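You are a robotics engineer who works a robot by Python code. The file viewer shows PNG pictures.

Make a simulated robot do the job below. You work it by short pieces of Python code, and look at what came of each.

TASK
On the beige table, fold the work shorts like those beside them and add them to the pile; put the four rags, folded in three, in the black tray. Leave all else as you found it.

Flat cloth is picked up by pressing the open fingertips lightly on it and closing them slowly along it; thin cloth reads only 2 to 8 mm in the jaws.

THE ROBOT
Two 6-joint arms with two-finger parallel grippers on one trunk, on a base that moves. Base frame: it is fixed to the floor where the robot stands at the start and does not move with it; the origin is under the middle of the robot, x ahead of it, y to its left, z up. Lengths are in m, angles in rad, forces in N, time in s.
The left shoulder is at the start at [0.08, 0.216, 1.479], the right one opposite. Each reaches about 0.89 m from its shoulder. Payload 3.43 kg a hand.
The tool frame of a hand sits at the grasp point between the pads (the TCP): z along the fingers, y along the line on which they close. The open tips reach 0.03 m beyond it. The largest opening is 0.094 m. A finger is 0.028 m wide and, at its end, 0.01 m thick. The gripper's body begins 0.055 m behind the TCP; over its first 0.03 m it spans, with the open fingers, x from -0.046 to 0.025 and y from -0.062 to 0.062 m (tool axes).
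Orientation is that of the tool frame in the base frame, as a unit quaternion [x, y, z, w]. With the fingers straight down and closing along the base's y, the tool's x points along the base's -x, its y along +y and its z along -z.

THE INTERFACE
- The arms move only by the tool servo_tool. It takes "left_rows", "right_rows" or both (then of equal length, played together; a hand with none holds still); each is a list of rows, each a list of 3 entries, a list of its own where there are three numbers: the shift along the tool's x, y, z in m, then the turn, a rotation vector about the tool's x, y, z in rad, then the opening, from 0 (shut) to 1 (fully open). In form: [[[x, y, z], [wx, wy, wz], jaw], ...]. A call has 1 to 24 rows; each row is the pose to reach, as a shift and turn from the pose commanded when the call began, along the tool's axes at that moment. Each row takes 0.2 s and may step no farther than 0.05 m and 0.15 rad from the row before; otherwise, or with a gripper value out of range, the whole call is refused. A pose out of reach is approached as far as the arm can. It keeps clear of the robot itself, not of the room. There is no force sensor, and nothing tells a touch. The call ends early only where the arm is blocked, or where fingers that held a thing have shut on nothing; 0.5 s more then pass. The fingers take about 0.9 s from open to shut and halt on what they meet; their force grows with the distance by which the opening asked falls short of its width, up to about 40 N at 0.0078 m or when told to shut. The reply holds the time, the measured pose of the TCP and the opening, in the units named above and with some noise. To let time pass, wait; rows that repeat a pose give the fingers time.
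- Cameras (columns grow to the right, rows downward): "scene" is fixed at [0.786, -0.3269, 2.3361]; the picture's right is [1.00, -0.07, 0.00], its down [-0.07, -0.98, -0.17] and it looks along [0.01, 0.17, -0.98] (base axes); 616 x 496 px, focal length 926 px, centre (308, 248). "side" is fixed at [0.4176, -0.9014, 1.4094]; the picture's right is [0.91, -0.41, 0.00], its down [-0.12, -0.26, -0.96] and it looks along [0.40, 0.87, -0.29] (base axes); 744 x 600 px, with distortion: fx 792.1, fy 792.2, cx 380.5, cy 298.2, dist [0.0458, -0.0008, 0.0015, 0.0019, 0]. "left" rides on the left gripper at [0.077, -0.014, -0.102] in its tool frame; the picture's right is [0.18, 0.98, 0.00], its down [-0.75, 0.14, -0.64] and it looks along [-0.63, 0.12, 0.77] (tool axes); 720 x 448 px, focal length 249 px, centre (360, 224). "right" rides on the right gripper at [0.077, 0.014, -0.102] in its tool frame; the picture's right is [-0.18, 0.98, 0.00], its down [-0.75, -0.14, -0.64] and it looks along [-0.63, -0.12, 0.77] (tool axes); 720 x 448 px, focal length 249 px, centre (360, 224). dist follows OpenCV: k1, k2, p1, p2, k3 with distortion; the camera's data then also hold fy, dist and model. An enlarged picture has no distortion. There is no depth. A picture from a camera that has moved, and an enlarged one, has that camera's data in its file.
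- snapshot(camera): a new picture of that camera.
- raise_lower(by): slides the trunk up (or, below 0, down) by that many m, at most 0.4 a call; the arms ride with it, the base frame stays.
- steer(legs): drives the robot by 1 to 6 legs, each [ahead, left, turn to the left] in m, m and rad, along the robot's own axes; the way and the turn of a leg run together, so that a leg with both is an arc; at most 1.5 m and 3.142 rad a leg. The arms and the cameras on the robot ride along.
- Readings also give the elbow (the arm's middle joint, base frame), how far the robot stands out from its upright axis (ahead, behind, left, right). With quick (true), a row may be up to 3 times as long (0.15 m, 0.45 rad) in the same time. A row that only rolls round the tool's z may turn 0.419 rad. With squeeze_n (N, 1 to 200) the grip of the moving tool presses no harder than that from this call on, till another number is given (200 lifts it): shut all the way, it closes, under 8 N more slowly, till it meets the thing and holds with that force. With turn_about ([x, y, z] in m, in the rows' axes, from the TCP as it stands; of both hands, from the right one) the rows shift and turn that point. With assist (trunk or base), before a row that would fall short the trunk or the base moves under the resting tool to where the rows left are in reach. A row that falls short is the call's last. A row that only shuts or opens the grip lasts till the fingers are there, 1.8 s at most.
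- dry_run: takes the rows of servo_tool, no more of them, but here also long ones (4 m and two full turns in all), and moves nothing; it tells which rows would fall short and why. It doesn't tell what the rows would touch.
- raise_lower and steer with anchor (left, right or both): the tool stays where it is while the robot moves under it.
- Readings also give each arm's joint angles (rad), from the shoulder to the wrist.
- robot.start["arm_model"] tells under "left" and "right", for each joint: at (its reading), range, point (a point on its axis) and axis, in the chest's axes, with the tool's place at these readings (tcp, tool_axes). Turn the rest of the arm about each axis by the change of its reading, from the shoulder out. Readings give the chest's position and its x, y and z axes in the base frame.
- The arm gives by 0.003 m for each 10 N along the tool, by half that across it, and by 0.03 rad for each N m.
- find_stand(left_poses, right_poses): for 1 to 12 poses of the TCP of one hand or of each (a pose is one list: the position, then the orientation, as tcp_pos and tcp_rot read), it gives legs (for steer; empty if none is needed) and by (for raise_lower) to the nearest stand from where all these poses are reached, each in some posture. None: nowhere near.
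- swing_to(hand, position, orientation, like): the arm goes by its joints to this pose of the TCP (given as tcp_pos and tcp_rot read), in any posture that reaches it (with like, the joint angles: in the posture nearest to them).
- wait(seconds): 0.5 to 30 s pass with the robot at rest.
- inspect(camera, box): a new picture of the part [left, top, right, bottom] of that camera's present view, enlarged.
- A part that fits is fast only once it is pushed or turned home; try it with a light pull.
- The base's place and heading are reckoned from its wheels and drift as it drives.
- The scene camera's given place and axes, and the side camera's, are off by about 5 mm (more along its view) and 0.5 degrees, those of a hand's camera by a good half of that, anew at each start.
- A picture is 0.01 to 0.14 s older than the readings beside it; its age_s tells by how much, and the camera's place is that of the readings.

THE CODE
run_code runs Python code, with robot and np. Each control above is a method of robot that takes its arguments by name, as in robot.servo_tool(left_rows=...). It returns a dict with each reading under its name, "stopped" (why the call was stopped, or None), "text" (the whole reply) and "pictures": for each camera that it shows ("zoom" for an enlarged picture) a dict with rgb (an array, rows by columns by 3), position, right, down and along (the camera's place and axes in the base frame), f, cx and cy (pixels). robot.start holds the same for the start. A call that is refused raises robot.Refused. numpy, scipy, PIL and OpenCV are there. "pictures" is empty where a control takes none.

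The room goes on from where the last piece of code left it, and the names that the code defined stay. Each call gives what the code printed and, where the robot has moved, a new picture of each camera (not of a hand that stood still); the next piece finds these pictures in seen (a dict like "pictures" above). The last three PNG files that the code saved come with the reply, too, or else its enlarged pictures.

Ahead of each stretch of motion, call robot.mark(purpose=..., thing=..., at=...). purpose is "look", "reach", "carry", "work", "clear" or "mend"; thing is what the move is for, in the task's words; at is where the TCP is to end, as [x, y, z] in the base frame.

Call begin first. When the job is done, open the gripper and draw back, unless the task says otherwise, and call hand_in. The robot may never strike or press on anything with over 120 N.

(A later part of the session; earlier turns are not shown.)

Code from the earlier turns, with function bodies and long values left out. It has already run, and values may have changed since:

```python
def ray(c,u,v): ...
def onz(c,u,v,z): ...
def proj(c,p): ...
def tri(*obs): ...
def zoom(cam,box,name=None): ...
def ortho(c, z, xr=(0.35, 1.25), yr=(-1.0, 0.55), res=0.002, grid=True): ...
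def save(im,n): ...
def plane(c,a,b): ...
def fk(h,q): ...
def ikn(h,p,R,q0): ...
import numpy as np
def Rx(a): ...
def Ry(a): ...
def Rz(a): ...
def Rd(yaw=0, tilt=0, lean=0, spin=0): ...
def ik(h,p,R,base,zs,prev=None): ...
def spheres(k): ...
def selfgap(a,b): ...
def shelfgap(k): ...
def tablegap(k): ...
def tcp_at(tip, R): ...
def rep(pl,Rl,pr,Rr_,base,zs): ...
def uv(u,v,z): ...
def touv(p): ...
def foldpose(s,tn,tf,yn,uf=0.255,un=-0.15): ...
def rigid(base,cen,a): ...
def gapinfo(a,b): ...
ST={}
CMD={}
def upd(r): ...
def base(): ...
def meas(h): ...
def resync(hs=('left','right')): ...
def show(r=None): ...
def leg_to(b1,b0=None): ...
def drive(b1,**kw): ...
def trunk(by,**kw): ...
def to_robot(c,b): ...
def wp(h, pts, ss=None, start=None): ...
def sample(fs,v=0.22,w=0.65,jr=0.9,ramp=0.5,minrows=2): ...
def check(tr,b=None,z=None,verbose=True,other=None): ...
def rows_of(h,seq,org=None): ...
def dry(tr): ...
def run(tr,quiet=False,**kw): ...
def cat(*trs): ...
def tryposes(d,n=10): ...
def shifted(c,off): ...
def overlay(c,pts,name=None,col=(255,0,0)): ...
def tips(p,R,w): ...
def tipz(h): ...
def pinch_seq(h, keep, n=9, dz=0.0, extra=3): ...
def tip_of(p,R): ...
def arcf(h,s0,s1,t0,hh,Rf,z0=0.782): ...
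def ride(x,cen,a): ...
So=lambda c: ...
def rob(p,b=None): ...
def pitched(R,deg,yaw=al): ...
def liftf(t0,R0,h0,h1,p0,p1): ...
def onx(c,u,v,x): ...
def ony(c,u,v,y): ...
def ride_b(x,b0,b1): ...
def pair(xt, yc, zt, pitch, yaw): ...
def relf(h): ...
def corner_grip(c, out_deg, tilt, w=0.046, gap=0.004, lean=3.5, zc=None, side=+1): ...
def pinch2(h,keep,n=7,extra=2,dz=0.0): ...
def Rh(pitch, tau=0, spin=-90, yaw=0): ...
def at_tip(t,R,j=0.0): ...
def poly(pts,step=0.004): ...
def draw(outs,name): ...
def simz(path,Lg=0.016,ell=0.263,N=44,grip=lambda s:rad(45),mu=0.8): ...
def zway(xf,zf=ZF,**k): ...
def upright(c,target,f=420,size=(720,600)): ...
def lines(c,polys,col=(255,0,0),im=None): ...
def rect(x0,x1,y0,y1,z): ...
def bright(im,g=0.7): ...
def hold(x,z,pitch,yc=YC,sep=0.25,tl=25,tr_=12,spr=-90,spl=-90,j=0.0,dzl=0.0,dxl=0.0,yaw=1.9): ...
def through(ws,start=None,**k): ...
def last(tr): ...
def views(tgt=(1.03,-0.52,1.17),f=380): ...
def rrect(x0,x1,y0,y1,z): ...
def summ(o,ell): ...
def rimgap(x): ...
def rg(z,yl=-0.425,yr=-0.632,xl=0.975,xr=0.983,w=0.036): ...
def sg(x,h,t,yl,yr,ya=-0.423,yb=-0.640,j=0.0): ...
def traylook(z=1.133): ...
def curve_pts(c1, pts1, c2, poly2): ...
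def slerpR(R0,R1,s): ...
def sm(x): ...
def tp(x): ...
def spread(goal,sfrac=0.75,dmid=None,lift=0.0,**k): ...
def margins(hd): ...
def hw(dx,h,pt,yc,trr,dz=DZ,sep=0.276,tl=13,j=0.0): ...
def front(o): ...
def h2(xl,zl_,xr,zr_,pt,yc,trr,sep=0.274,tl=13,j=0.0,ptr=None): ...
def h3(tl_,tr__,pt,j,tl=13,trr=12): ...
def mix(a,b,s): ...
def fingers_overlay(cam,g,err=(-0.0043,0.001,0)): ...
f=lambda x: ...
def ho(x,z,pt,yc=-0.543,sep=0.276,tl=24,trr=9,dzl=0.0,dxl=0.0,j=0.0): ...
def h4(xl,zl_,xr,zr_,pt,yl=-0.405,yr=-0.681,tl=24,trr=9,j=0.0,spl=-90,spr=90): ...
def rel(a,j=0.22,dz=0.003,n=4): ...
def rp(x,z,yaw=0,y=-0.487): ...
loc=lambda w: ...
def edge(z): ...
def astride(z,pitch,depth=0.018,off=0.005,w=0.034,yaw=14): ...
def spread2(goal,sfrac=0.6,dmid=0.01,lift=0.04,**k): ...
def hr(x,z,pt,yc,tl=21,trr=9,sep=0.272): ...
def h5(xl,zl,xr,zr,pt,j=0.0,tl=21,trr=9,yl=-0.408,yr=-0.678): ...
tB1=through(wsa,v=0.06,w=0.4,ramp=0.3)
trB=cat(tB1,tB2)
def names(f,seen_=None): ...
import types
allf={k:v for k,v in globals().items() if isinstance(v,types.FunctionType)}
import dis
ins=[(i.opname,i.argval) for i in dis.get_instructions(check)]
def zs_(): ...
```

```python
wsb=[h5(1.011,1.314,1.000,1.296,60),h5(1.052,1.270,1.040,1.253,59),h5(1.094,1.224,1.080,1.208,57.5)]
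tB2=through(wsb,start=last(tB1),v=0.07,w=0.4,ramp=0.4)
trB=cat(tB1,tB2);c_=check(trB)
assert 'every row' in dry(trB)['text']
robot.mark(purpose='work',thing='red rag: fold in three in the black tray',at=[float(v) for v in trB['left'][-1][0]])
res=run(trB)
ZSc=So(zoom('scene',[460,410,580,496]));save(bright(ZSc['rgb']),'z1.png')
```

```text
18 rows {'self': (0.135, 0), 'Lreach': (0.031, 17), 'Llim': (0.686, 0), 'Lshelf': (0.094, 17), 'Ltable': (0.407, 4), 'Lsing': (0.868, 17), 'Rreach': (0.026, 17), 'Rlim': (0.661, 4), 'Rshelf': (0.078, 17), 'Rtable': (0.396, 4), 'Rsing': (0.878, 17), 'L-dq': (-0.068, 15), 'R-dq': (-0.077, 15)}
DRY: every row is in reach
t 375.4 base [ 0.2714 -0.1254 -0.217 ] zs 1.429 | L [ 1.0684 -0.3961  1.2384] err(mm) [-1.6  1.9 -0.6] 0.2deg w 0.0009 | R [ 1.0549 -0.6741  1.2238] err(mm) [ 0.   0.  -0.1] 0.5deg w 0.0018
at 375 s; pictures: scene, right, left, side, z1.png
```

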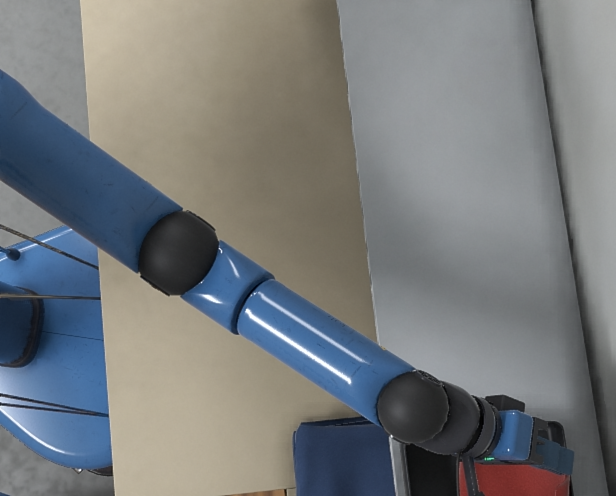

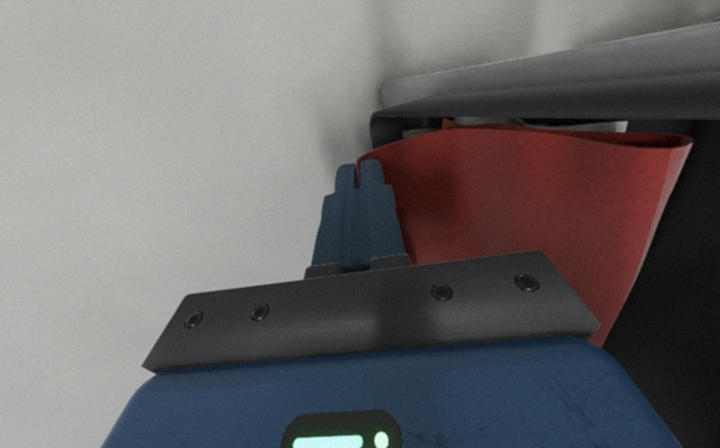

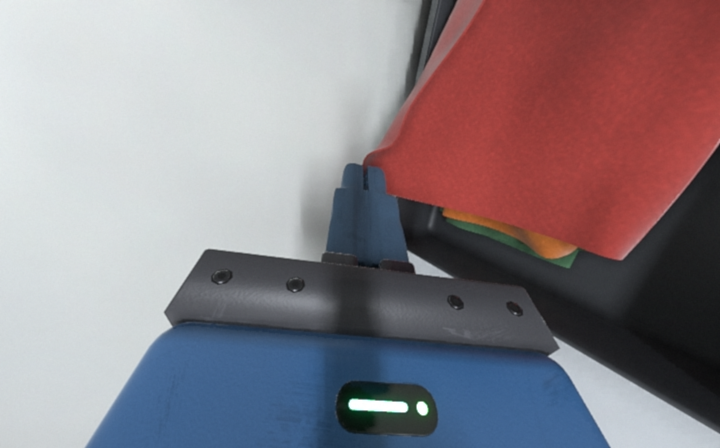

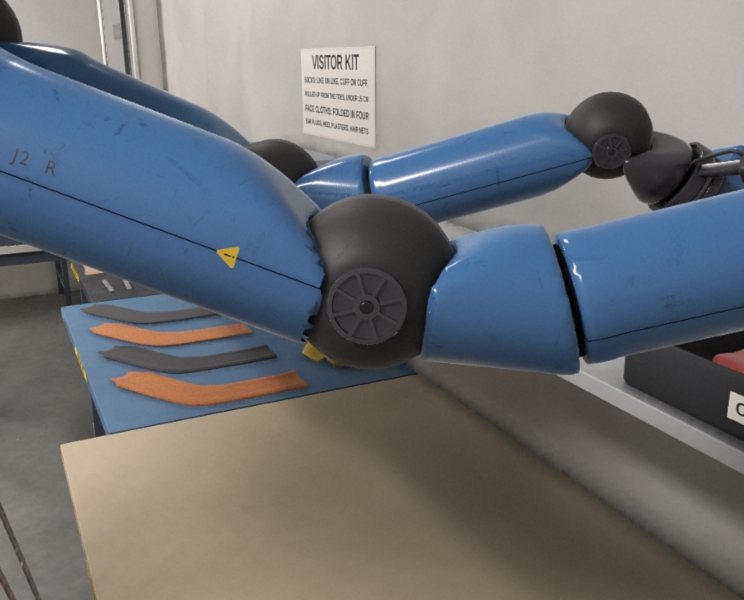

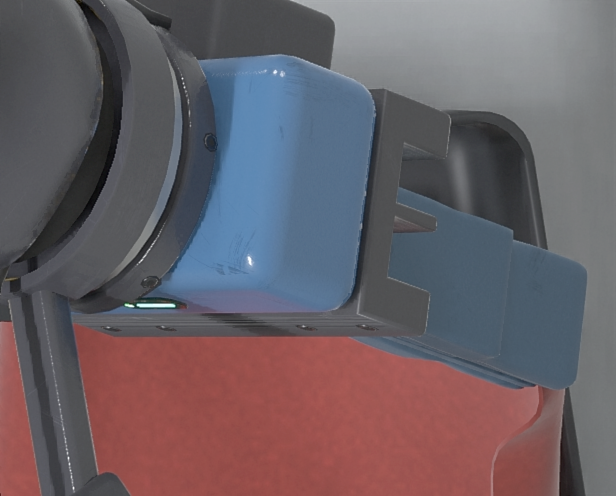

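```python
SC=So(seen['scene']);SD=So(seen['side']);CL=seen['left'];CR=seen['right']
ZSc=So(zoom('scene',[430,420,530,496]));save(bright(ZSc['rgb']),'z1.png')
ZSd=So(zoom('side',[670,320,744,390]));save(bright(ZSd['rgb']),'z2.png')
for zz in (1.145,1.155,1.165):
    print(zz,'L fold end',np.round(onz(CL,621,260,zz),3),'L fold further',np.round(onz(CL,719,143,zz),3),'| R fold end',np.round(onz(CR,692,141,zz),3),'R further',np.round(onz(CR,603,340,zz),3),'R white corner',np.round(onz(CR,627,122,zz),3))
print(tri((CL,621,260),(SD,714,360)))
```

```text
1.145 L fold end [ 0.981 -0.402  1.145] L fold further [ 0.975 -0.458  1.145] | R fold end [ 0.971 -0.7    1.145] R further [ 0.966 -0.6    1.145] R white corner [ 0.988 -0.705  1.145]
1.155 L fold end [ 0.981 -0.404  1.155] L fold further [ 0.975 -0.456  1.155] | R fold end [ 0.97  -0.703  1.155] R further [ 0.965 -0.611  1.155] R white corner [ 0.985 -0.707  1.155]
1.165 L fold end [ 0.981 -0.406  1.165] L fold further [ 0.975 -0.455  1.165] | R fold end [ 0.968 -0.706  1.165] R further [ 0.964 -0.621  1.165] R white corner [ 0.983 -0.71   1.165]
(array([ 0.9832, -0.4044,  1.1445]), [0.0027, 0.0027])
at 375 s; pictures: z1.png, z2.png
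```

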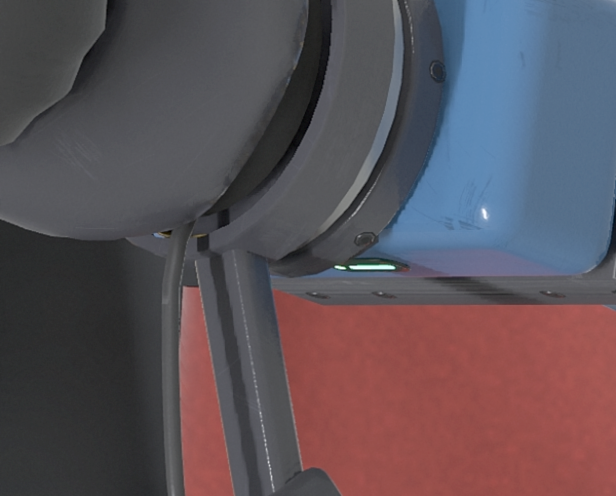

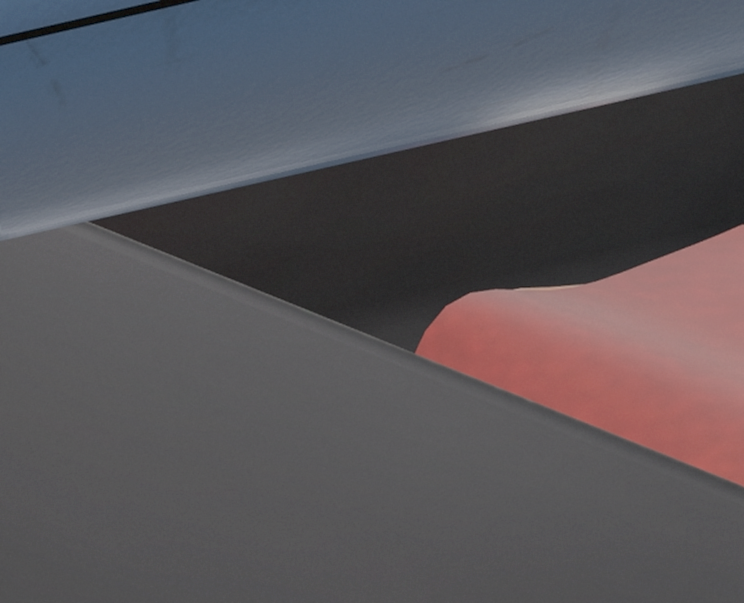

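```python
tC=through([h5(1.102,1.262,1.089,1.240,59)],v=0.05,w=0.4,ramp=0.3)
c_=check(tC)
assert 'every row' in dry(tC)['text']
robot.mark(purpose='work',thing='red rag: even out the thirds',at=[float(v) for v in tC['left'][-1][0]])
res=run(tC)
```

```text
6 rows {'self': (0.145, 0), 'Lreach': (0.03, 4), 'Llim': (0.782, 5), 'Lshelf': (0.097, 0), 'Ltable': (0.445, 0), 'Lsing': (0.871, 0), 'Rreach': (0.024, 5), 'Rlim': (0.719, 5), 'Rshelf': (0.081, 0), 'Rtable': (0.433, 0), 'Rsing': (0.879, 0), 'L-dq': (-0.011, 3), 'R-dq': (-0.01, 4)}
DRY: every row is in reach
t 377.1 base [ 0.2714 -0.1253 -0.217 ] zs 1.429 | L [ 1.0763 -0.3961  1.2758] err(mm) [-1.3  2.  -0.6] 0.2deg w 0.0009 | R [ 1.0641 -0.6741  1.255 ] err(mm) [ 0.6  0.1 -0.3] 0.3deg w 0.0018
at 377 s; pictures: scene, right, left, side
```

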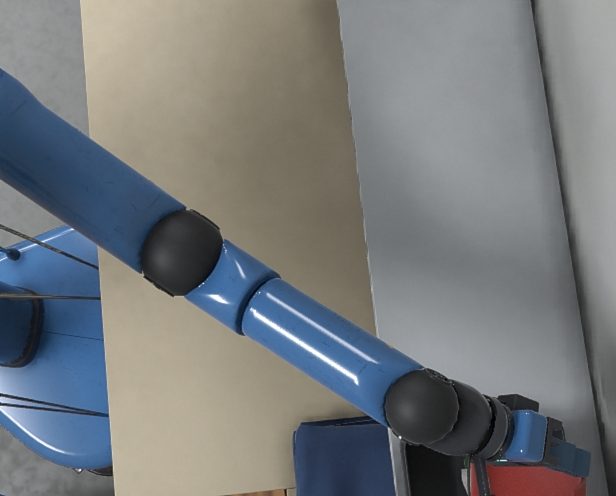

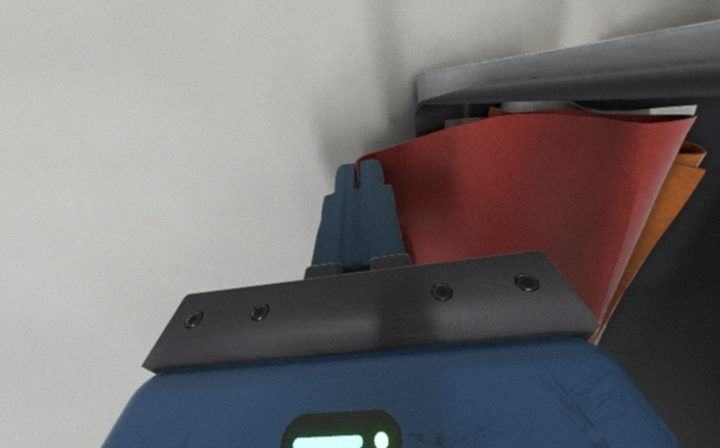

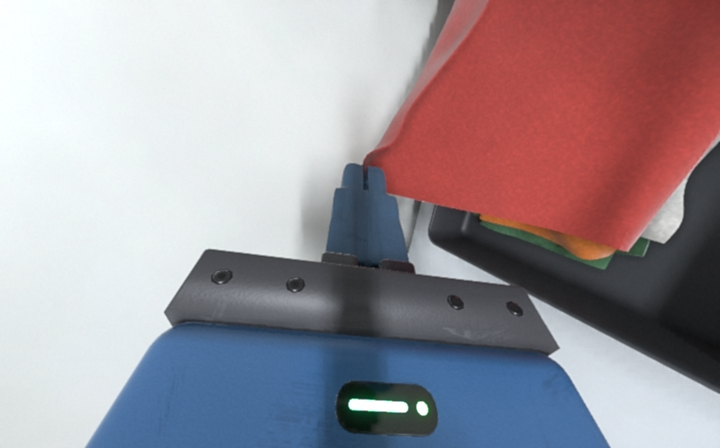

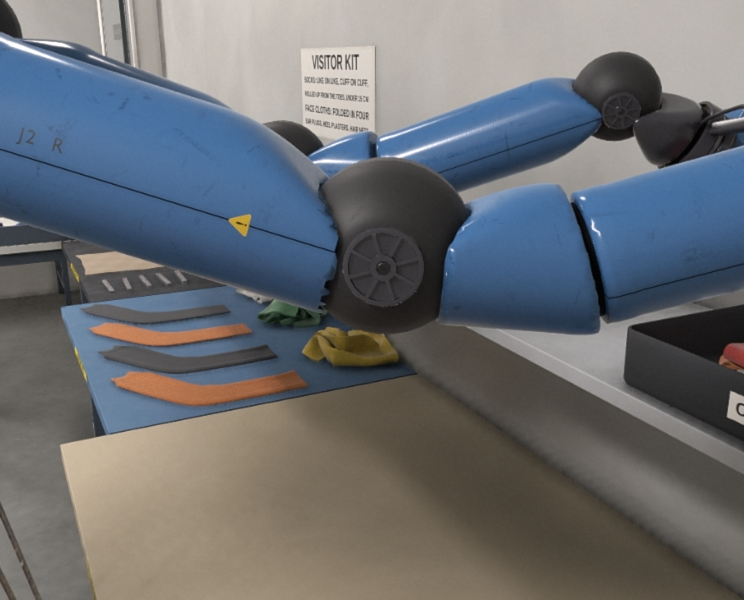

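```python
SC=So(seen['scene']);SD=So(seen['side']);CL=seen['left'];CR=seen['right']
for zz in (1.145,1.155,1.165):
    print(zz,'L fold end',np.round(onz(CL,629,251,zz),3),'L fold further',np.round(onz(CL,719,141,zz),3),'| R fold end',np.round(onz(CR,696,117,zz),3),'R further',np.round(onz(CR,601,322,zz),3),'R orange corner',np.round(onz(CR,704,169,zz),3))
print(tri((CL,629,251),(SD,724,351)))
ZR=zoom('right',[420,70,720,200]);save(bright(ZR['rgb'],0.6),'z1.png')
ZSc=So(zoom('scene',[450,420,600,496]));save(bright(ZSc['rgb']),'z2.png')
```

```text
1.145 L fold end [ 0.993 -0.403  1.145] L fold further [ 0.987 -0.464  1.145] | R fold end [ 0.988 -0.7    1.145] R further [ 0.984 -0.58   1.145] R orange corner [ 0.98  -0.682  1.145]
1.155 L fold end [ 0.993 -0.404  1.155] L fold further [ 0.987 -0.463  1.155] | R fold end [ 0.987 -0.703  1.155] R further [ 0.982 -0.591  1.155] R orange corner [ 0.978 -0.685  1.155]
1.165 L fold end [ 0.992 -0.406  1.165] L fold further [ 0.987 -0.461  1.165] | R fold end [ 0.985 -0.705  1.165] R further [ 0.981 -0.601  1.165] R orange corner [ 0.977 -0.689  1.165]
(array([ 0.9942, -0.4054,  1.1516]), [0.0019, 0.0019])
at 377 s; pictures: z1.png, z2.png
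```

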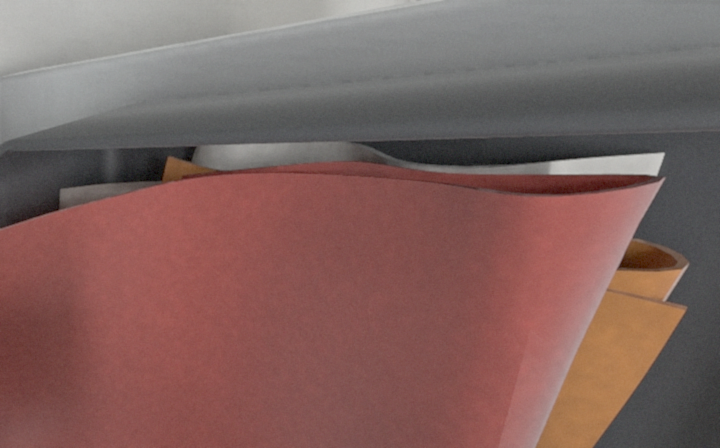

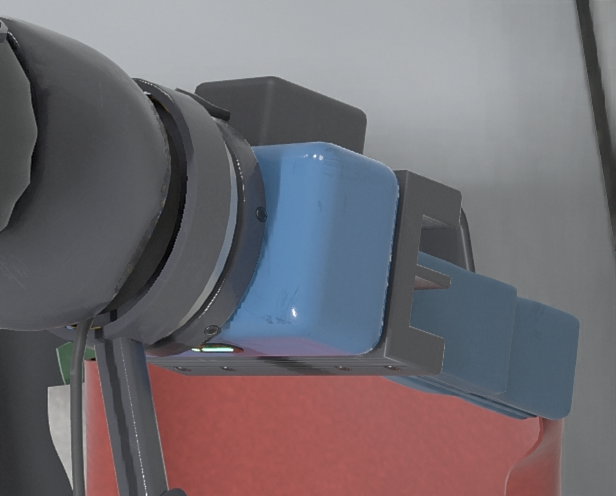

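```python
tD1=through([h5(1.098,1.224,1.089,1.211,58)],v=0.06,w=0.4,ramp=0.3)
wsd=[h5(1.074,1.208,1.069,1.199,55),h5(1.044,1.196,1.044,1.189,48),h5(1.026,1.189,1.029,1.183,43),h5(1.011,1.183,1.015,1.177,38)]
tD2=through(wsd,start=last(tD1),v=0.06,w=0.3,ramp=0.4)
tD=cat(tD1,tD2)
c_=check(tD);print(dry(tD)['text'][:200])
for a,b in zip(tD['left'],tD['right']): print(np.round(tp(a),3),np.round(tp(b),3),round(rimgap(a),3),round(rimgap(b),3))
def lowpts(x):
    p,R,j=x;P=np.array([(a,b,c) for a in (-0.03,0.026) for b in (-0.062,0.062) for c in (-0.055,-0.085)])@R.T+p
    return np.round(P[P[:,2].argmin()],3)
print([lowpts(a) for a in tD['left'][4::2]]);print([lowpts(a) for a in tD['right'][4::2]])
```

```text
15 rows {'self': (0.132, 14), 'Lreach': (0.028, 3), 'Llim': (0.725, 14), 'Lshelf': (0.056, 14), 'Ltable': (0.415, 12), 'Lsing': (0.845, 4), 'Rreach': (0.019, 4), 'Rlim': (0.659, 4), 'Rshelf': (0.051, 14), 'Rtable': (0.426, 7), 'Rsing': (0.833, 4), 'L-dq': (-0.061, 11), 'R-dq': (-0.058, 11)}
DRY: every row is in reach
every row is in reach
[ 1.101 -0.408  1.257] [ 1.089 -0.678  1.236] 0.064 0.05
[ 1.101 -0.408  1.248] [ 1.089 -0.678  1.229] 0.055 0.043
[ 1.099 -0.408  1.238] [ 1.089 -0.678  1.222] 0.046 0.036
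[ 1.099 -0.408  1.229] [ 1.089 -0.678  1.215] 0.037 0.029
[ 1.098 -0.408  1.224] [ 1.089 -0.678  1.211] 0.033 0.025
[ 1.095 -0.408  1.221] [ 1.085 -0.678  1.209] 0.031 0.023
[ 1.087 -0.408  1.216] [ 1.077 -0.678  1.204] 0.028 0.019
[ 1.077 -0.408  1.21 ] [ 1.068 -0.678  1.199] 0.024 0.016
[ 1.066 -0.408  1.205] [ 1.06  -0.678  1.195] 0.023 0.014
[ 1.055 -0.408  1.2  ] [ 1.051 -0.678  1.192] 0.023 0.013
[ 1.044 -0.408  1.196] [ 1.042 -0.678  1.188] 0.023 0.012
[ 1.033 -0.408  1.192] [ 1.034 -0.678  1.185] 0.021 0.012
[ 1.022 -0.408  1.188] [ 1.025 -0.678  1.181] 0.019 0.012
[ 1.014 -0.408  1.184] [ 1.018 -0.678  1.178] 0.017 0.013
[ 1.011 -0.408  1.183] [ 1.015 -0.678  1.177] 0.017 0.013
[array([ 1.005, -0.353,  1.208]), array([ 0.993, -0.353,  1.202]), array([ 0.972, -0.353,  1.196]), array([ 0.95 , -0.353,  1.196]), array([ 0.928, -0.353,  1.197]), array([ 0.918, -0.353,  1.199])]
[array([ 0.988, -0.638,  1.2  ]), array([ 0.976, -0.638,  1.196]), array([ 0.958, -0.638,  1.194]), array([ 0.941, -0.638,  1.196]), array([ 0.925, -0.638,  1.199]), array([ 0.916, -0.638,  1.201])]
at 377 s; pictures: scene, side
```

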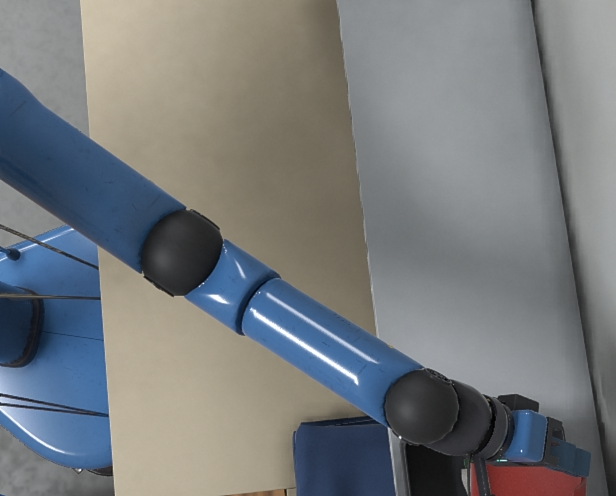

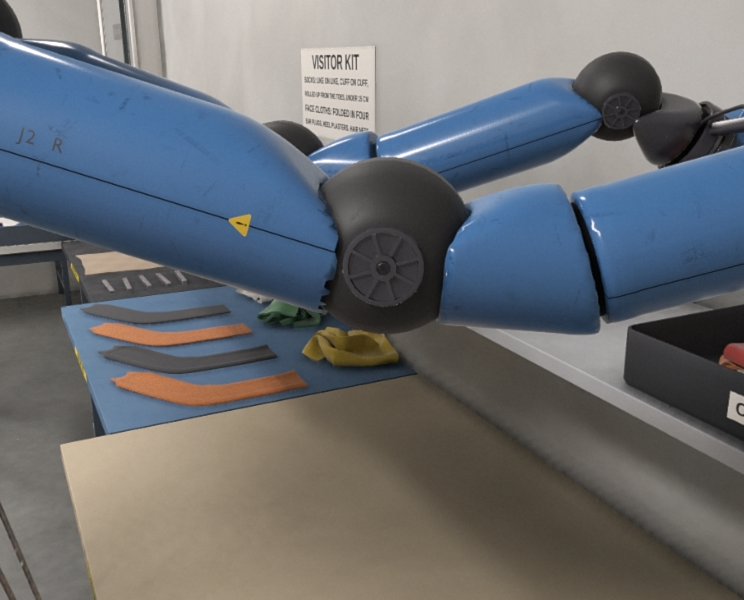

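```python
wsd=[h5(1.074,1.208,1.069,1.199,55),h5(1.044,1.196,1.044,1.189,48),h5(1.016,1.185,1.020,1.179,40)]
tD2=through(wsd,start=last(tD1),v=0.06,w=0.3,ramp=0.4)
tD=cat(tD1,tD2)
c_=check(tD);assert 'every row' in dry(tD)['text']
assert min(rimgap(a) for h in tD for a in tD[h])>0.008
robot.mark(purpose='work',thing='red rag: fold in three in the black tray',at=[float(v) for v in tD['left'][-1][0]])
res=run(tD)
ZSc=So(zoom('scene',[450,410,590,496]));save(bright(ZSc['rgb']),'z1.png')
```

```text
15 rows {'self': (0.133, 14), 'Lreach': (0.028, 3), 'Llim': (0.755, 14), 'Lshelf': (0.058, 14), 'Ltable': (0.415, 12), 'Lsing': (0.845, 4), 'Rreach': (0.019, 4), 'Rlim': (0.659, 4), 'Rshelf': (0.052, 14), 'Rtable': (0.426, 8), 'Rsing': (0.833, 4), 'L-dq': (-0.056, 10), 'R-dq': (-0.054, 11)}
DRY: every row is in reach
t 380.7 base [ 0.2714 -0.1253 -0.217 ] zs 1.429 | L [ 0.996  -0.3964  1.2061] err(mm) [-1.7  1.5 -0.4] 0.4deg w 0.0009 | R [ 1.0009 -0.6738  1.2016] err(mm) [ 0.1  0.1 -0.1] 0.1deg w 0.0018
at 381 s; pictures: scene, right, left, side, z1.png
```

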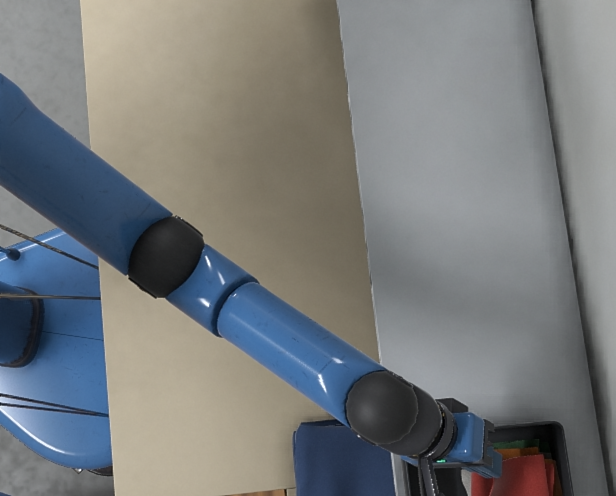

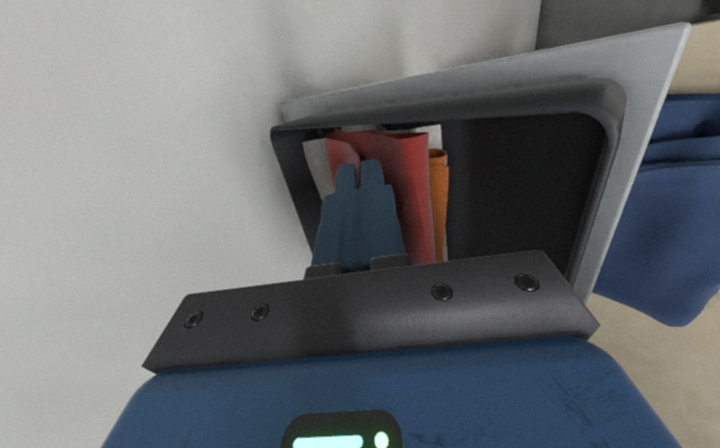

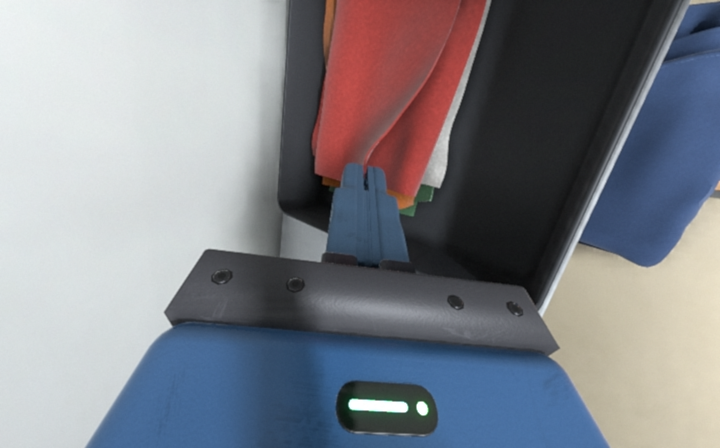

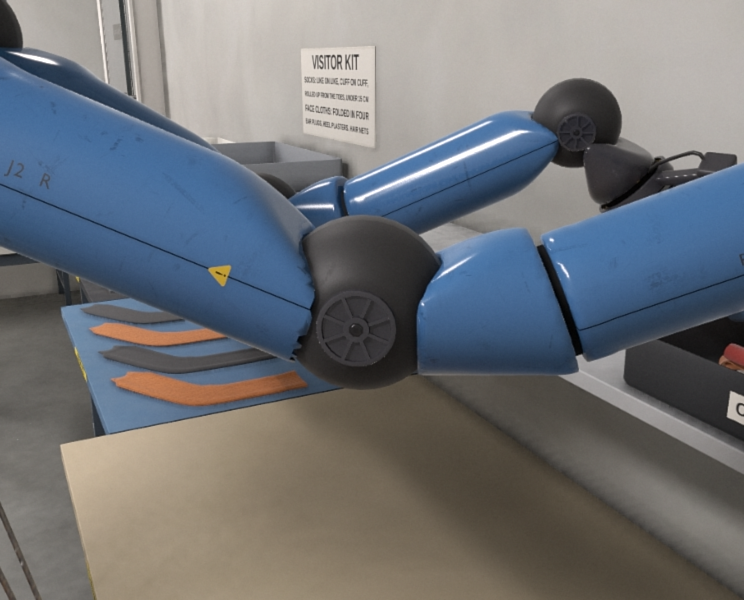

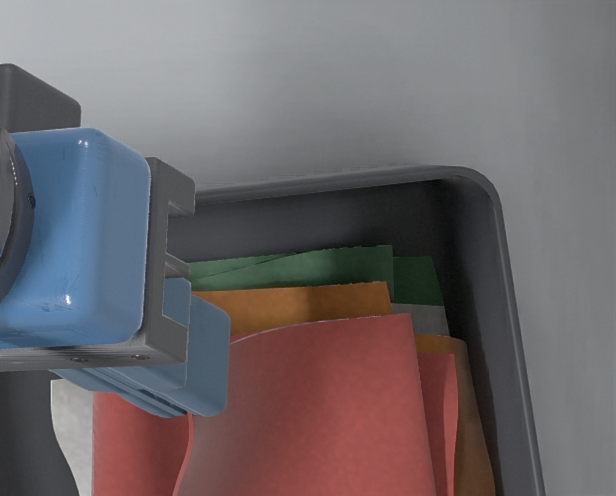

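```python
CL=seen['left'];CR=seen['right']
print('far fold L',np.round(onz(ZSc,411,315,1.165),3),np.round(onz(ZSc,437,490,1.165),3),'rear edge',np.round(onz(ZSc,455,355,1.152),3),'near fold',np.round(onz(ZSc,94,400,1.16),3),'top edge',np.round(onz(ZSc,174,493,1.185),3))
ZL=zoom('left',[280,0,520,230]);save(bright(ZL['rgb']),'z1.png')
ZR=zoom('right',[280,110,480,270]);save(bright(ZR['rgb'],0.6),'z2.png')
print('L top edge',[np.round(onz(CL,u,v,1.178),3) for u,v in [(400,115),(433,70),(452,30),(460,2)]])
print('L near fold',[np.round(onz(CL,u,v,1.16),3) for u,v in [(417,195),(440,130),(465,65),(486,2)]])
print('L far',[np.round(onz(CL,u,v,1.165),3) for u,v in [(316,172),(322,100),(330,50),(337,2)]])
print('R near',[np.round(onz(CR,u,v,1.16),3) for u,v in [(428,135),(432,200),(436,260)]],'R far',[np.round(onz(CR,u,v,1.16),3) for u,v in [(326,138),(332,185)]])
```

```text
far fold L [ 1.079 -0.403  1.165] [ 1.081 -0.451  1.165] rear edge [ 1.094 -0.416  1.152] near fold [ 0.989 -0.42   1.16 ] top edge [ 1.004 -0.444  1.185]
L top edge [array([ 1.002, -0.449,  1.178]), array([ 0.99 , -0.471,  1.178]), array([ 0.986, -0.488,  1.178]), array([ 0.985, -0.498,  1.178])]
L near fold [array([ 0.987, -0.407,  1.16 ]), array([ 0.984, -0.446,  1.16 ]), array([ 0.981, -0.479,  1.16 ]), array([ 0.98 , -0.506,  1.16 ])]
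L far [array([ 1.072, -0.401,  1.165]), array([ 1.076, -0.453,  1.165]), array([ 1.075, -0.485,  1.165]), array([ 1.074, -0.512,  1.165])]
R near [array([ 0.984, -0.703,  1.16 ]), array([ 0.982, -0.665,  1.16 ]), array([ 0.98, -0.62,  1.16])] R far [array([ 1.066, -0.698,  1.16 ]), array([ 1.072, -0.66 ,  1.16 ])]
at 381 s; pictures: z1.png, z2.png
```

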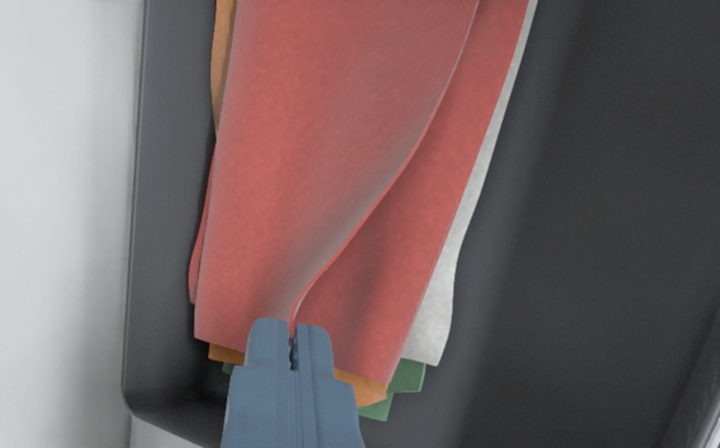

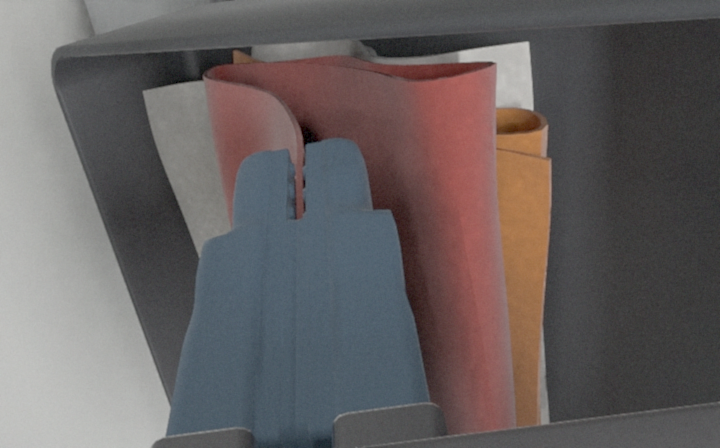

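```python
a0={h:tuple(CMD[h]) for h in ('left','right')}
tE1=rel(a0)
tE2=through([h5(0.996,1.207,1.000,1.201,40,j=0.25),h5(0.975,1.275,0.975,1.275,38,j=0.5)],start=last(tE1),v=0.10,w=0.4,ramp=0.4)
tE=cat(tE1,tE2)
c_=check(tE);assert 'every row' in dry(tE)['text']
g_=min(rimgap(a) for h in tE for a in tE[h]);print(g_);assert g_>0.008
robot.mark(purpose='clear',thing='red rag, folded in the black tray',at=[float(v) for v in tE['left'][-1][0]])
res=run(tE)
ZSc=So(zoom('scene',[450,410,590,496]));save(bright(ZSc['rgb']),'z1.png')
```

```text
12 rows {'self': (0.132, 5), 'Lreach': (0.06, 0), 'Llim': (0.464, 11), 'Lshelf': (0.059, 0), 'Ltable': (0.409, 5), 'Lsing': (1.256, 0), 'Rreach': (0.042, 0), 'Rlim': (0.41, 11), 'Rshelf': (0.054, 0), 'Rtable': (0.426, 6), 'Rsing': (1.265, 0), 'L-dq': (-0.056, 5), 'R-dq': (-0.076, 5)}
DRY: every row is in reach
0.012518547840377096
t 383.7 base [ 0.2714 -0.1254 -0.217 ] zs 1.429 | L [ 0.9558 -0.3961  1.2963] err(mm) [-1.6  1.7 -0.8] 0.3deg w 0.0480 | R [ 0.9561 -0.6742  1.2985] err(mm) [-0.5 -0.3  0.2] 0.2deg w 0.0480
at 384 s; pictures: scene, right, left, side, z1.png
```

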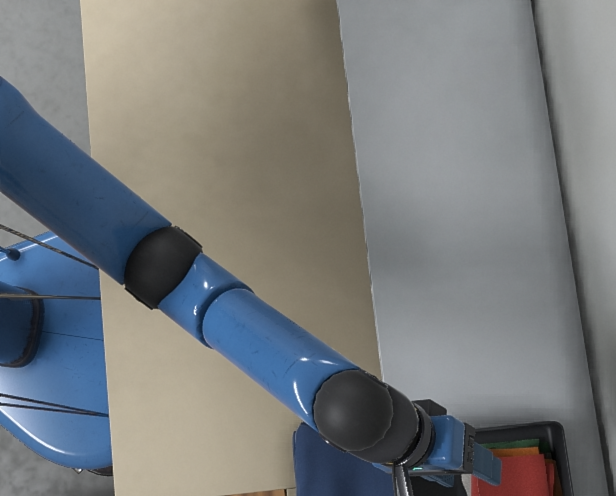

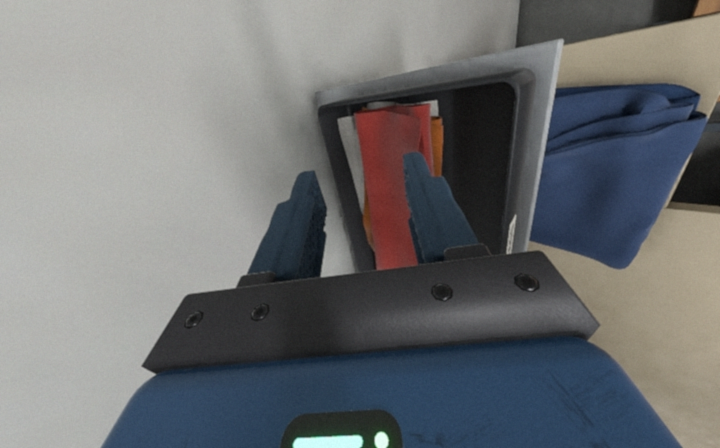

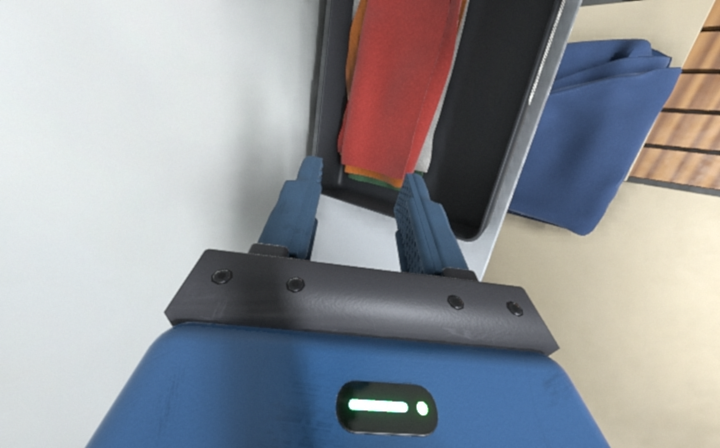

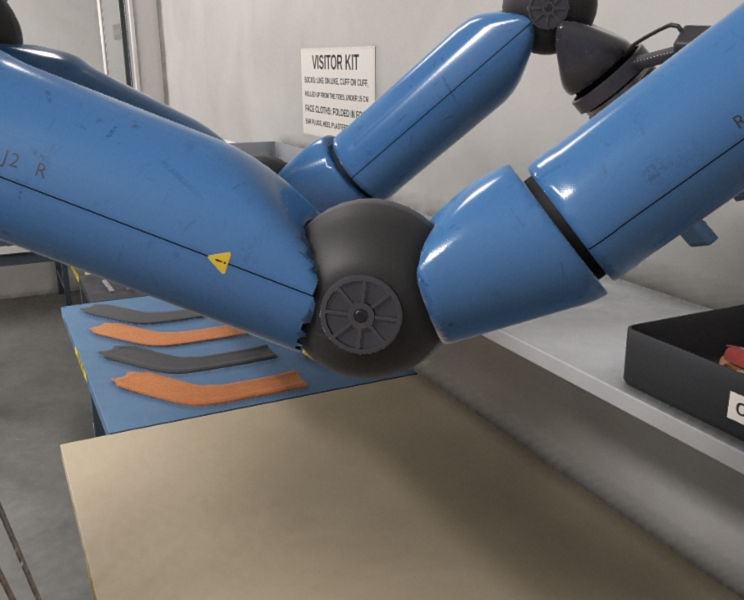

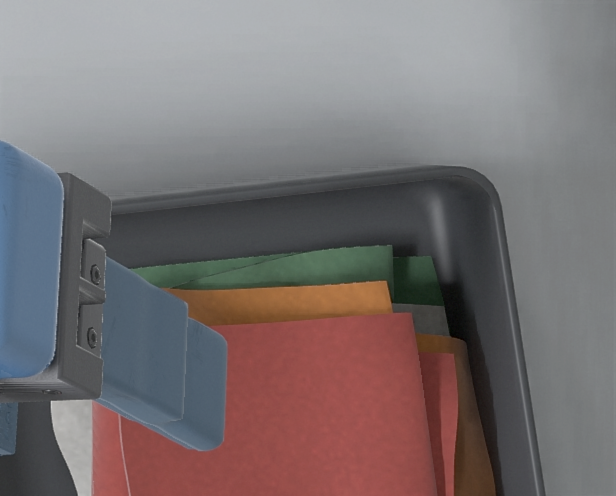

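```python
ZL=zoom('left',[300,0,520,210]);save(bright(ZL['rgb']),'z1.png')
ZR=zoom('right',[300,80,520,280]);save(bright(ZR['rgb'],0.6),'z2.png')
ZR2=zoom('right',[510,60,720,280]);save(bright(ZR2['rgb'],0.6),'z3.png')
```

```text
at 384 s; pictures: z1.png, z2.png, z3.png
```

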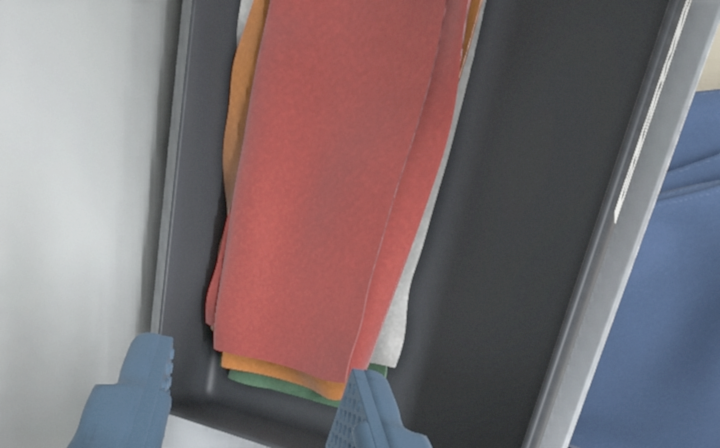

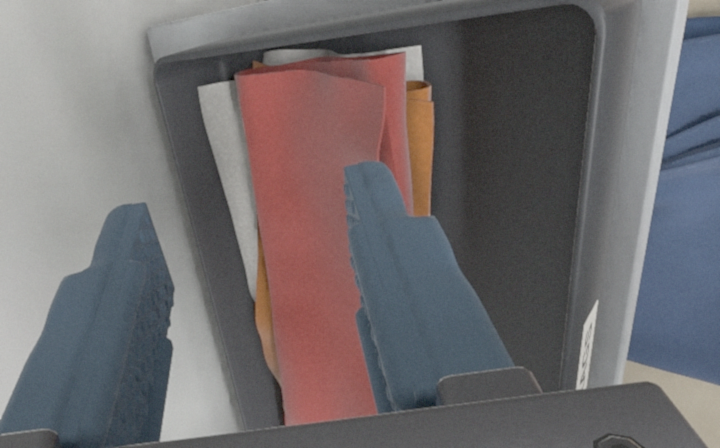

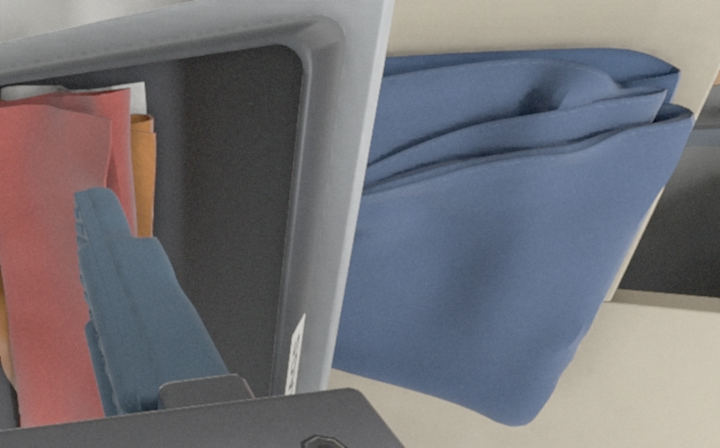

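```python
print('left cam: far',[np.round(onz(ZL,u,v,1.167),3) for u,v in [(214,348),(240,150),(268,3)]])
print(' near',[np.round(onz(ZL,u,v,1.16),3) for u,v in [(368,365),(425,200),(467,3)]])
print(' top edge',[np.round(onz(ZL,u,v,1.172),3) for u,v in [(348,370),(398,190),(445,3)]])
print('right cam: far',[np.round(onz(ZR,u,v,1.16),3) for u,v in [(236,74),(258,230),(285,422)]],' near',[np.round(onz(ZR,u,v,1.158),3) for u,v in [(404,55),(411,200)]],'top edge',np.round(onz(ZR,384,87,1.165),3))
wF=[h5(0.90,1.31,0.90,1.31,38,j=0.8,yl=-0.39,yr=-0.675,tl=19),h5(0.79,1.33,0.79,1.33,38,j=1.0,yl=-0.36,yr=-0.67,tl=16)]
tF=through(wF,v=0.15,w=0.5,ramp=0.5)
c_=check(tF);print(dry(tF)['text'][:300])
```

```text
left cam: far [array([ 1.072, -0.4  ,  1.167]), array([ 1.076, -0.495,  1.167]), array([ 1.074, -0.554,  1.167])]
 near [array([ 0.987, -0.411,  1.16 ]), array([ 0.981, -0.482,  1.16 ]), array([ 0.986, -0.551,  1.16 ])]
 top edge [array([ 0.991, -0.408,  1.172]), array([ 0.989, -0.483,  1.172]), array([ 0.989, -0.545,  1.172])]
right cam: far [array([ 1.074, -0.697,  1.16 ]), array([ 1.076, -0.615,  1.16 ]), array([ 1.08 , -0.467,  1.16 ])]  near [array([ 0.987, -0.701,  1.158]), array([ 0.984, -0.642,  1.158])] top edge [ 0.992 -0.691  1.165]
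10 rows {'self': (0.132, 0), 'Lreach': (0.096, 0), 'Llim': (-0.106, 9), 'Lshelf': (0.152, 0), 'Ltable': (0.389, 9), 'Lsing': (1.569, 0), 'Rreach': (0.085, 0), 'Rlim': (-0.135, 9), 'Rshelf': (0.152, 0), 'Rtable': (0.392, 9), 'Rsing': (1.623, 0), 'L-dq': (-0.09, 2), 'R-dq': (-0.099, 2)}
DRY: left hand would fall short: row 8, 9, 10 (row 8: joint 5 at its end (1 is at the shoulder); short by 0.014 m and 0.017 rad; no clear posture reaches the last pose from here; it does with the base 0.0 m ahead and 0.1 to the left; it does with the tool turned by [-0.035, -0.244, 0.052] rad about the base axes; with assist the robot looks for a place from which the rows are in reach)
right hand would fall short: row 7, 8, 9, 10 (row 7: joint 5 at its end (1 is at the shoulder); short by 0.004 m and 0.0 rad; no clear posture reaches the last pose from here; it does with the base -0.071 m ahead and
left hand would fall short: row 8, 9, 10 (row 8: joint 5 at its end (1 is at the shoulder); short by 0.014 m and 0.017 rad; no clear posture reaches the last pose from here; it does with the base 0.0 m ahead and 0.1 to the left; it does with the tool turned by [-0.035, -0.244, 0.052] rad about the b
at 384 s; pictures: scene, side
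```

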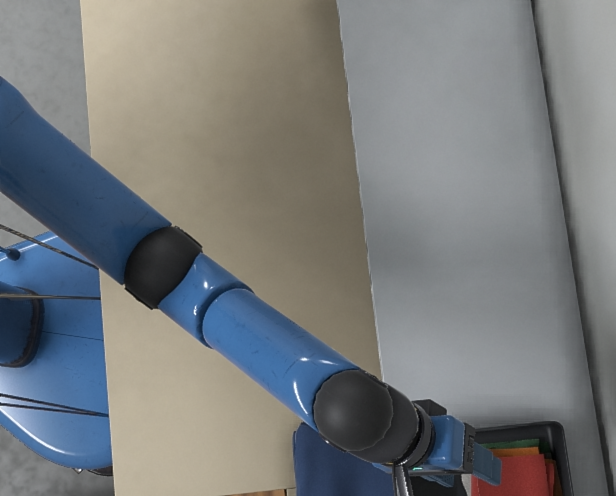

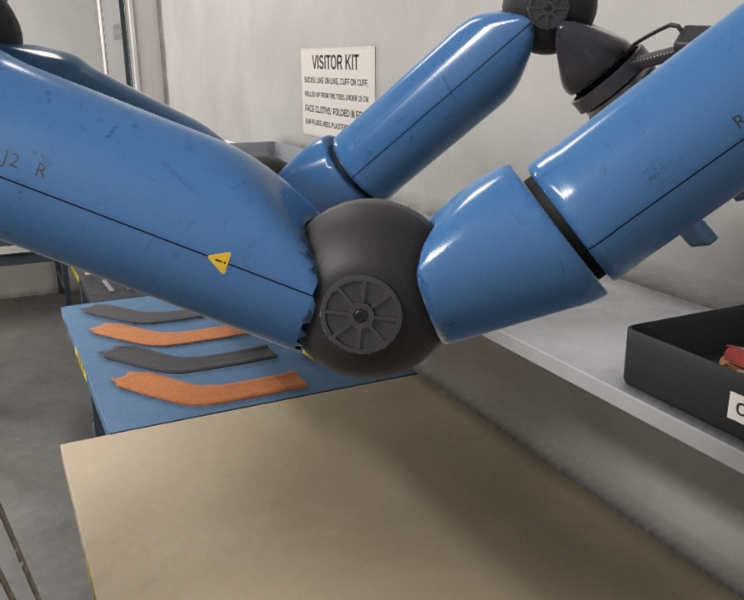

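```python
wF=[h5(0.91,1.30,0.91,1.30,46,j=0.8,yl=-0.39,yr=-0.675,tl=19),h5(0.80,1.31,0.80,1.31,56,j=1.0,yl=-0.35,yr=-0.67,tl=16)]
tF=through(wF,v=0.15,w=0.5,ramp=0.5)
c_=check(tF);t_=dry(tF)['text']
if 'every row' in t_ and c_['self'][0]>0.05 and min(c_['Llim'][0],c_['Rlim'][0])>0.08 and min(c_['Ltable'][0],c_['Rtable'][0])>0.1:
    robot.mark(purpose='clear',thing='black tray and pile of shorts',at=[float(v) for v in tF['left'][-1][0]])
    res=run(tF)
```

```text
9 rows {'self': (0.132, 0), 'Lreach': (0.098, 0), 'Llim': (0.215, 8), 'Lshelf': (0.151, 0), 'Ltable': (0.33, 8), 'Lsing': (1.562, 0), 'Rreach': (0.088, 0), 'Rlim': (0.218, 8), 'Rshelf': (0.152, 0), 'Rtable': (0.331, 8), 'Rsing': (1.615, 0), 'L-dq': (-0.13, 2), 'R-dq': (-0.145, 2)}
DRY: every row is in reach
t 386.0 base [ 0.2714 -0.1253 -0.217 ] zs 1.429 | L [ 0.7736 -0.3398  1.3256] err(mm) [-2.2  2.7 -0.5] 0.2deg w 0.0921 | R [ 0.7751 -0.6665  1.3267] err(mm) [-0.2 -0.4  0.1] 0.2deg w 0.0918
at 386 s; pictures: scene, right, left, side
```

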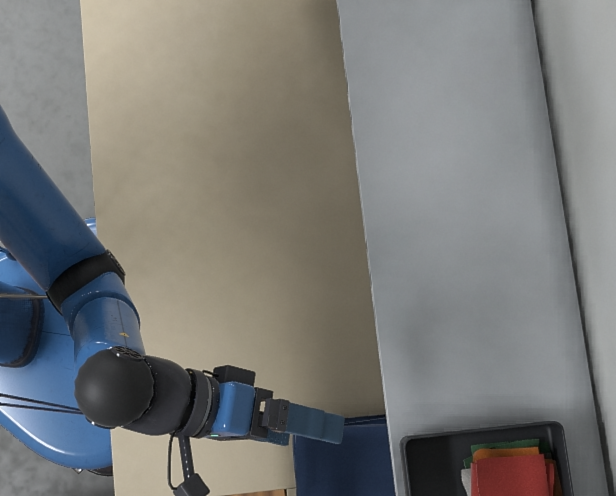

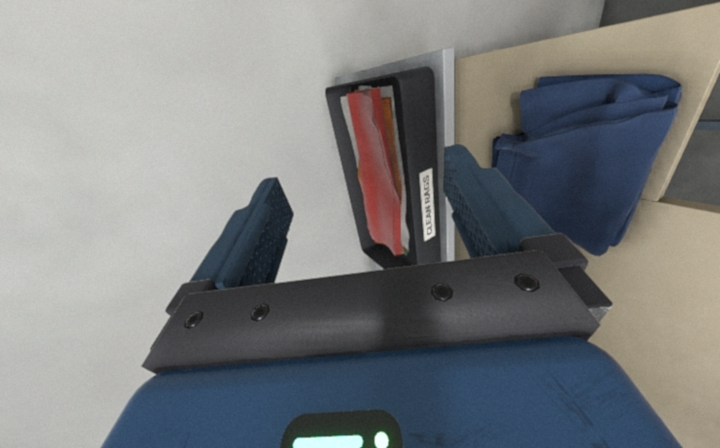

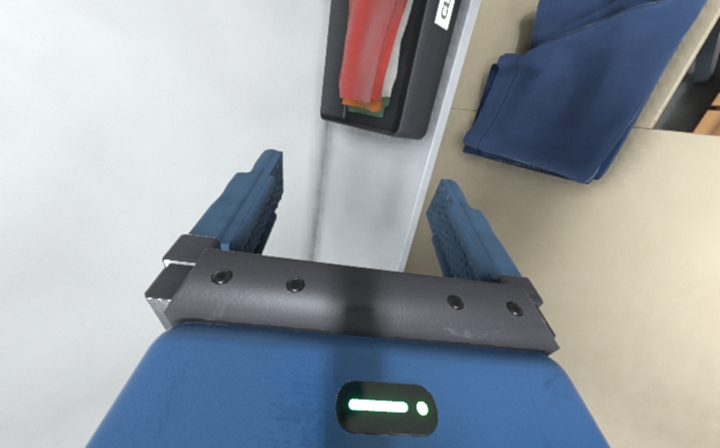

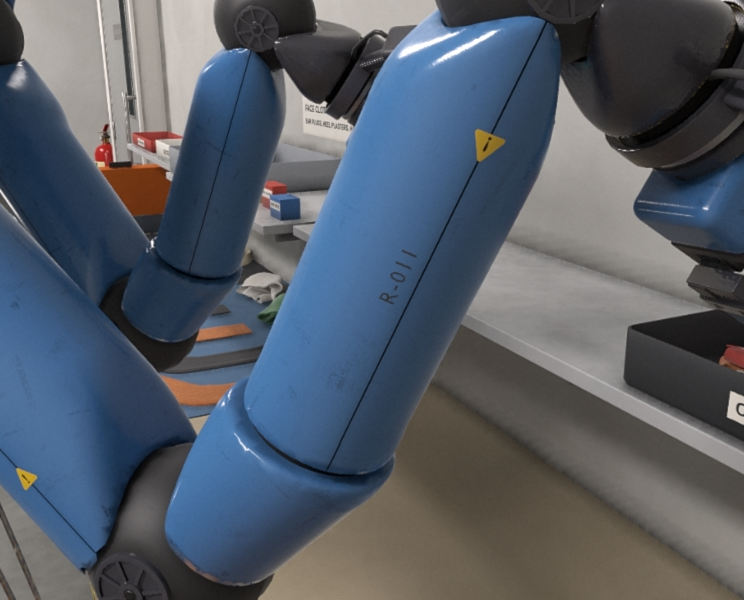

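```python
ZA=zoom('right',[300,40,470,280]);save(bright(ZA['rgb'],0.6),'z1.png')
ZB=zoom('right',[470,50,710,270]);save(bright(ZB['rgb'],0.6),'z2.png')
ZC=zoom('left',[440,0,720,200]);save(bright(ZC['rgb'],0.6),'z3.png')
```

```text
at 386 s; pictures: z1.png, z2.png, z3.png
```

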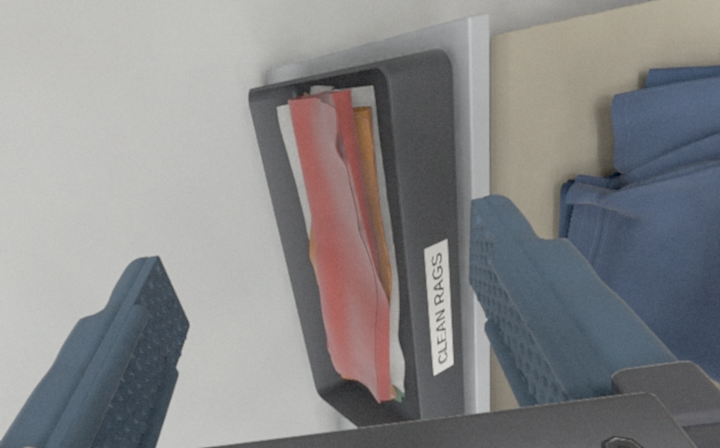

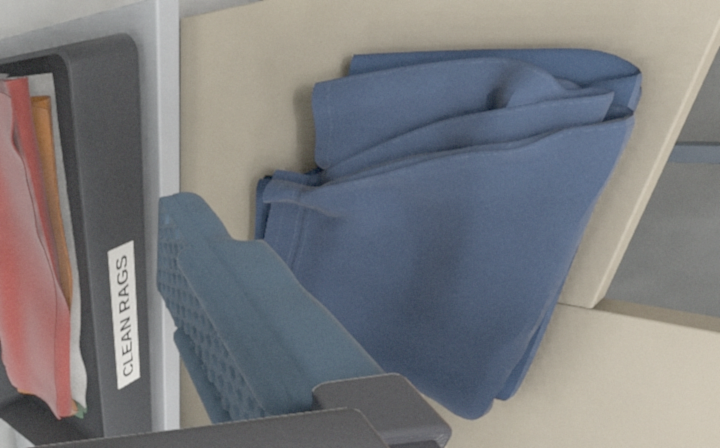

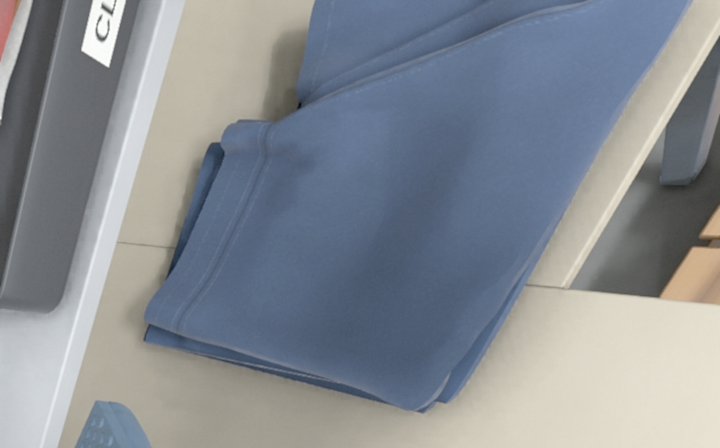

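```python
P0=robot.start['pictures']
print(P0.keys())
now_sc=robot.snapshot(camera='scene')['pictures']['scene'];now_sd=robot.snapshot(camera='side')['pictures']['side']
save(np.hstack([P0['scene']['rgb'],now_sc['rgb']]),'cmp_scene.png')
save(np.hstack([P0['side']['rgb'],now_sd['rgb']]),'cmp_side.png')
```

```text
dict_keys(['scene', 'right', 'left', 'side'])
at 386 s; pictures: cmp_scene.png, cmp_side.png
```

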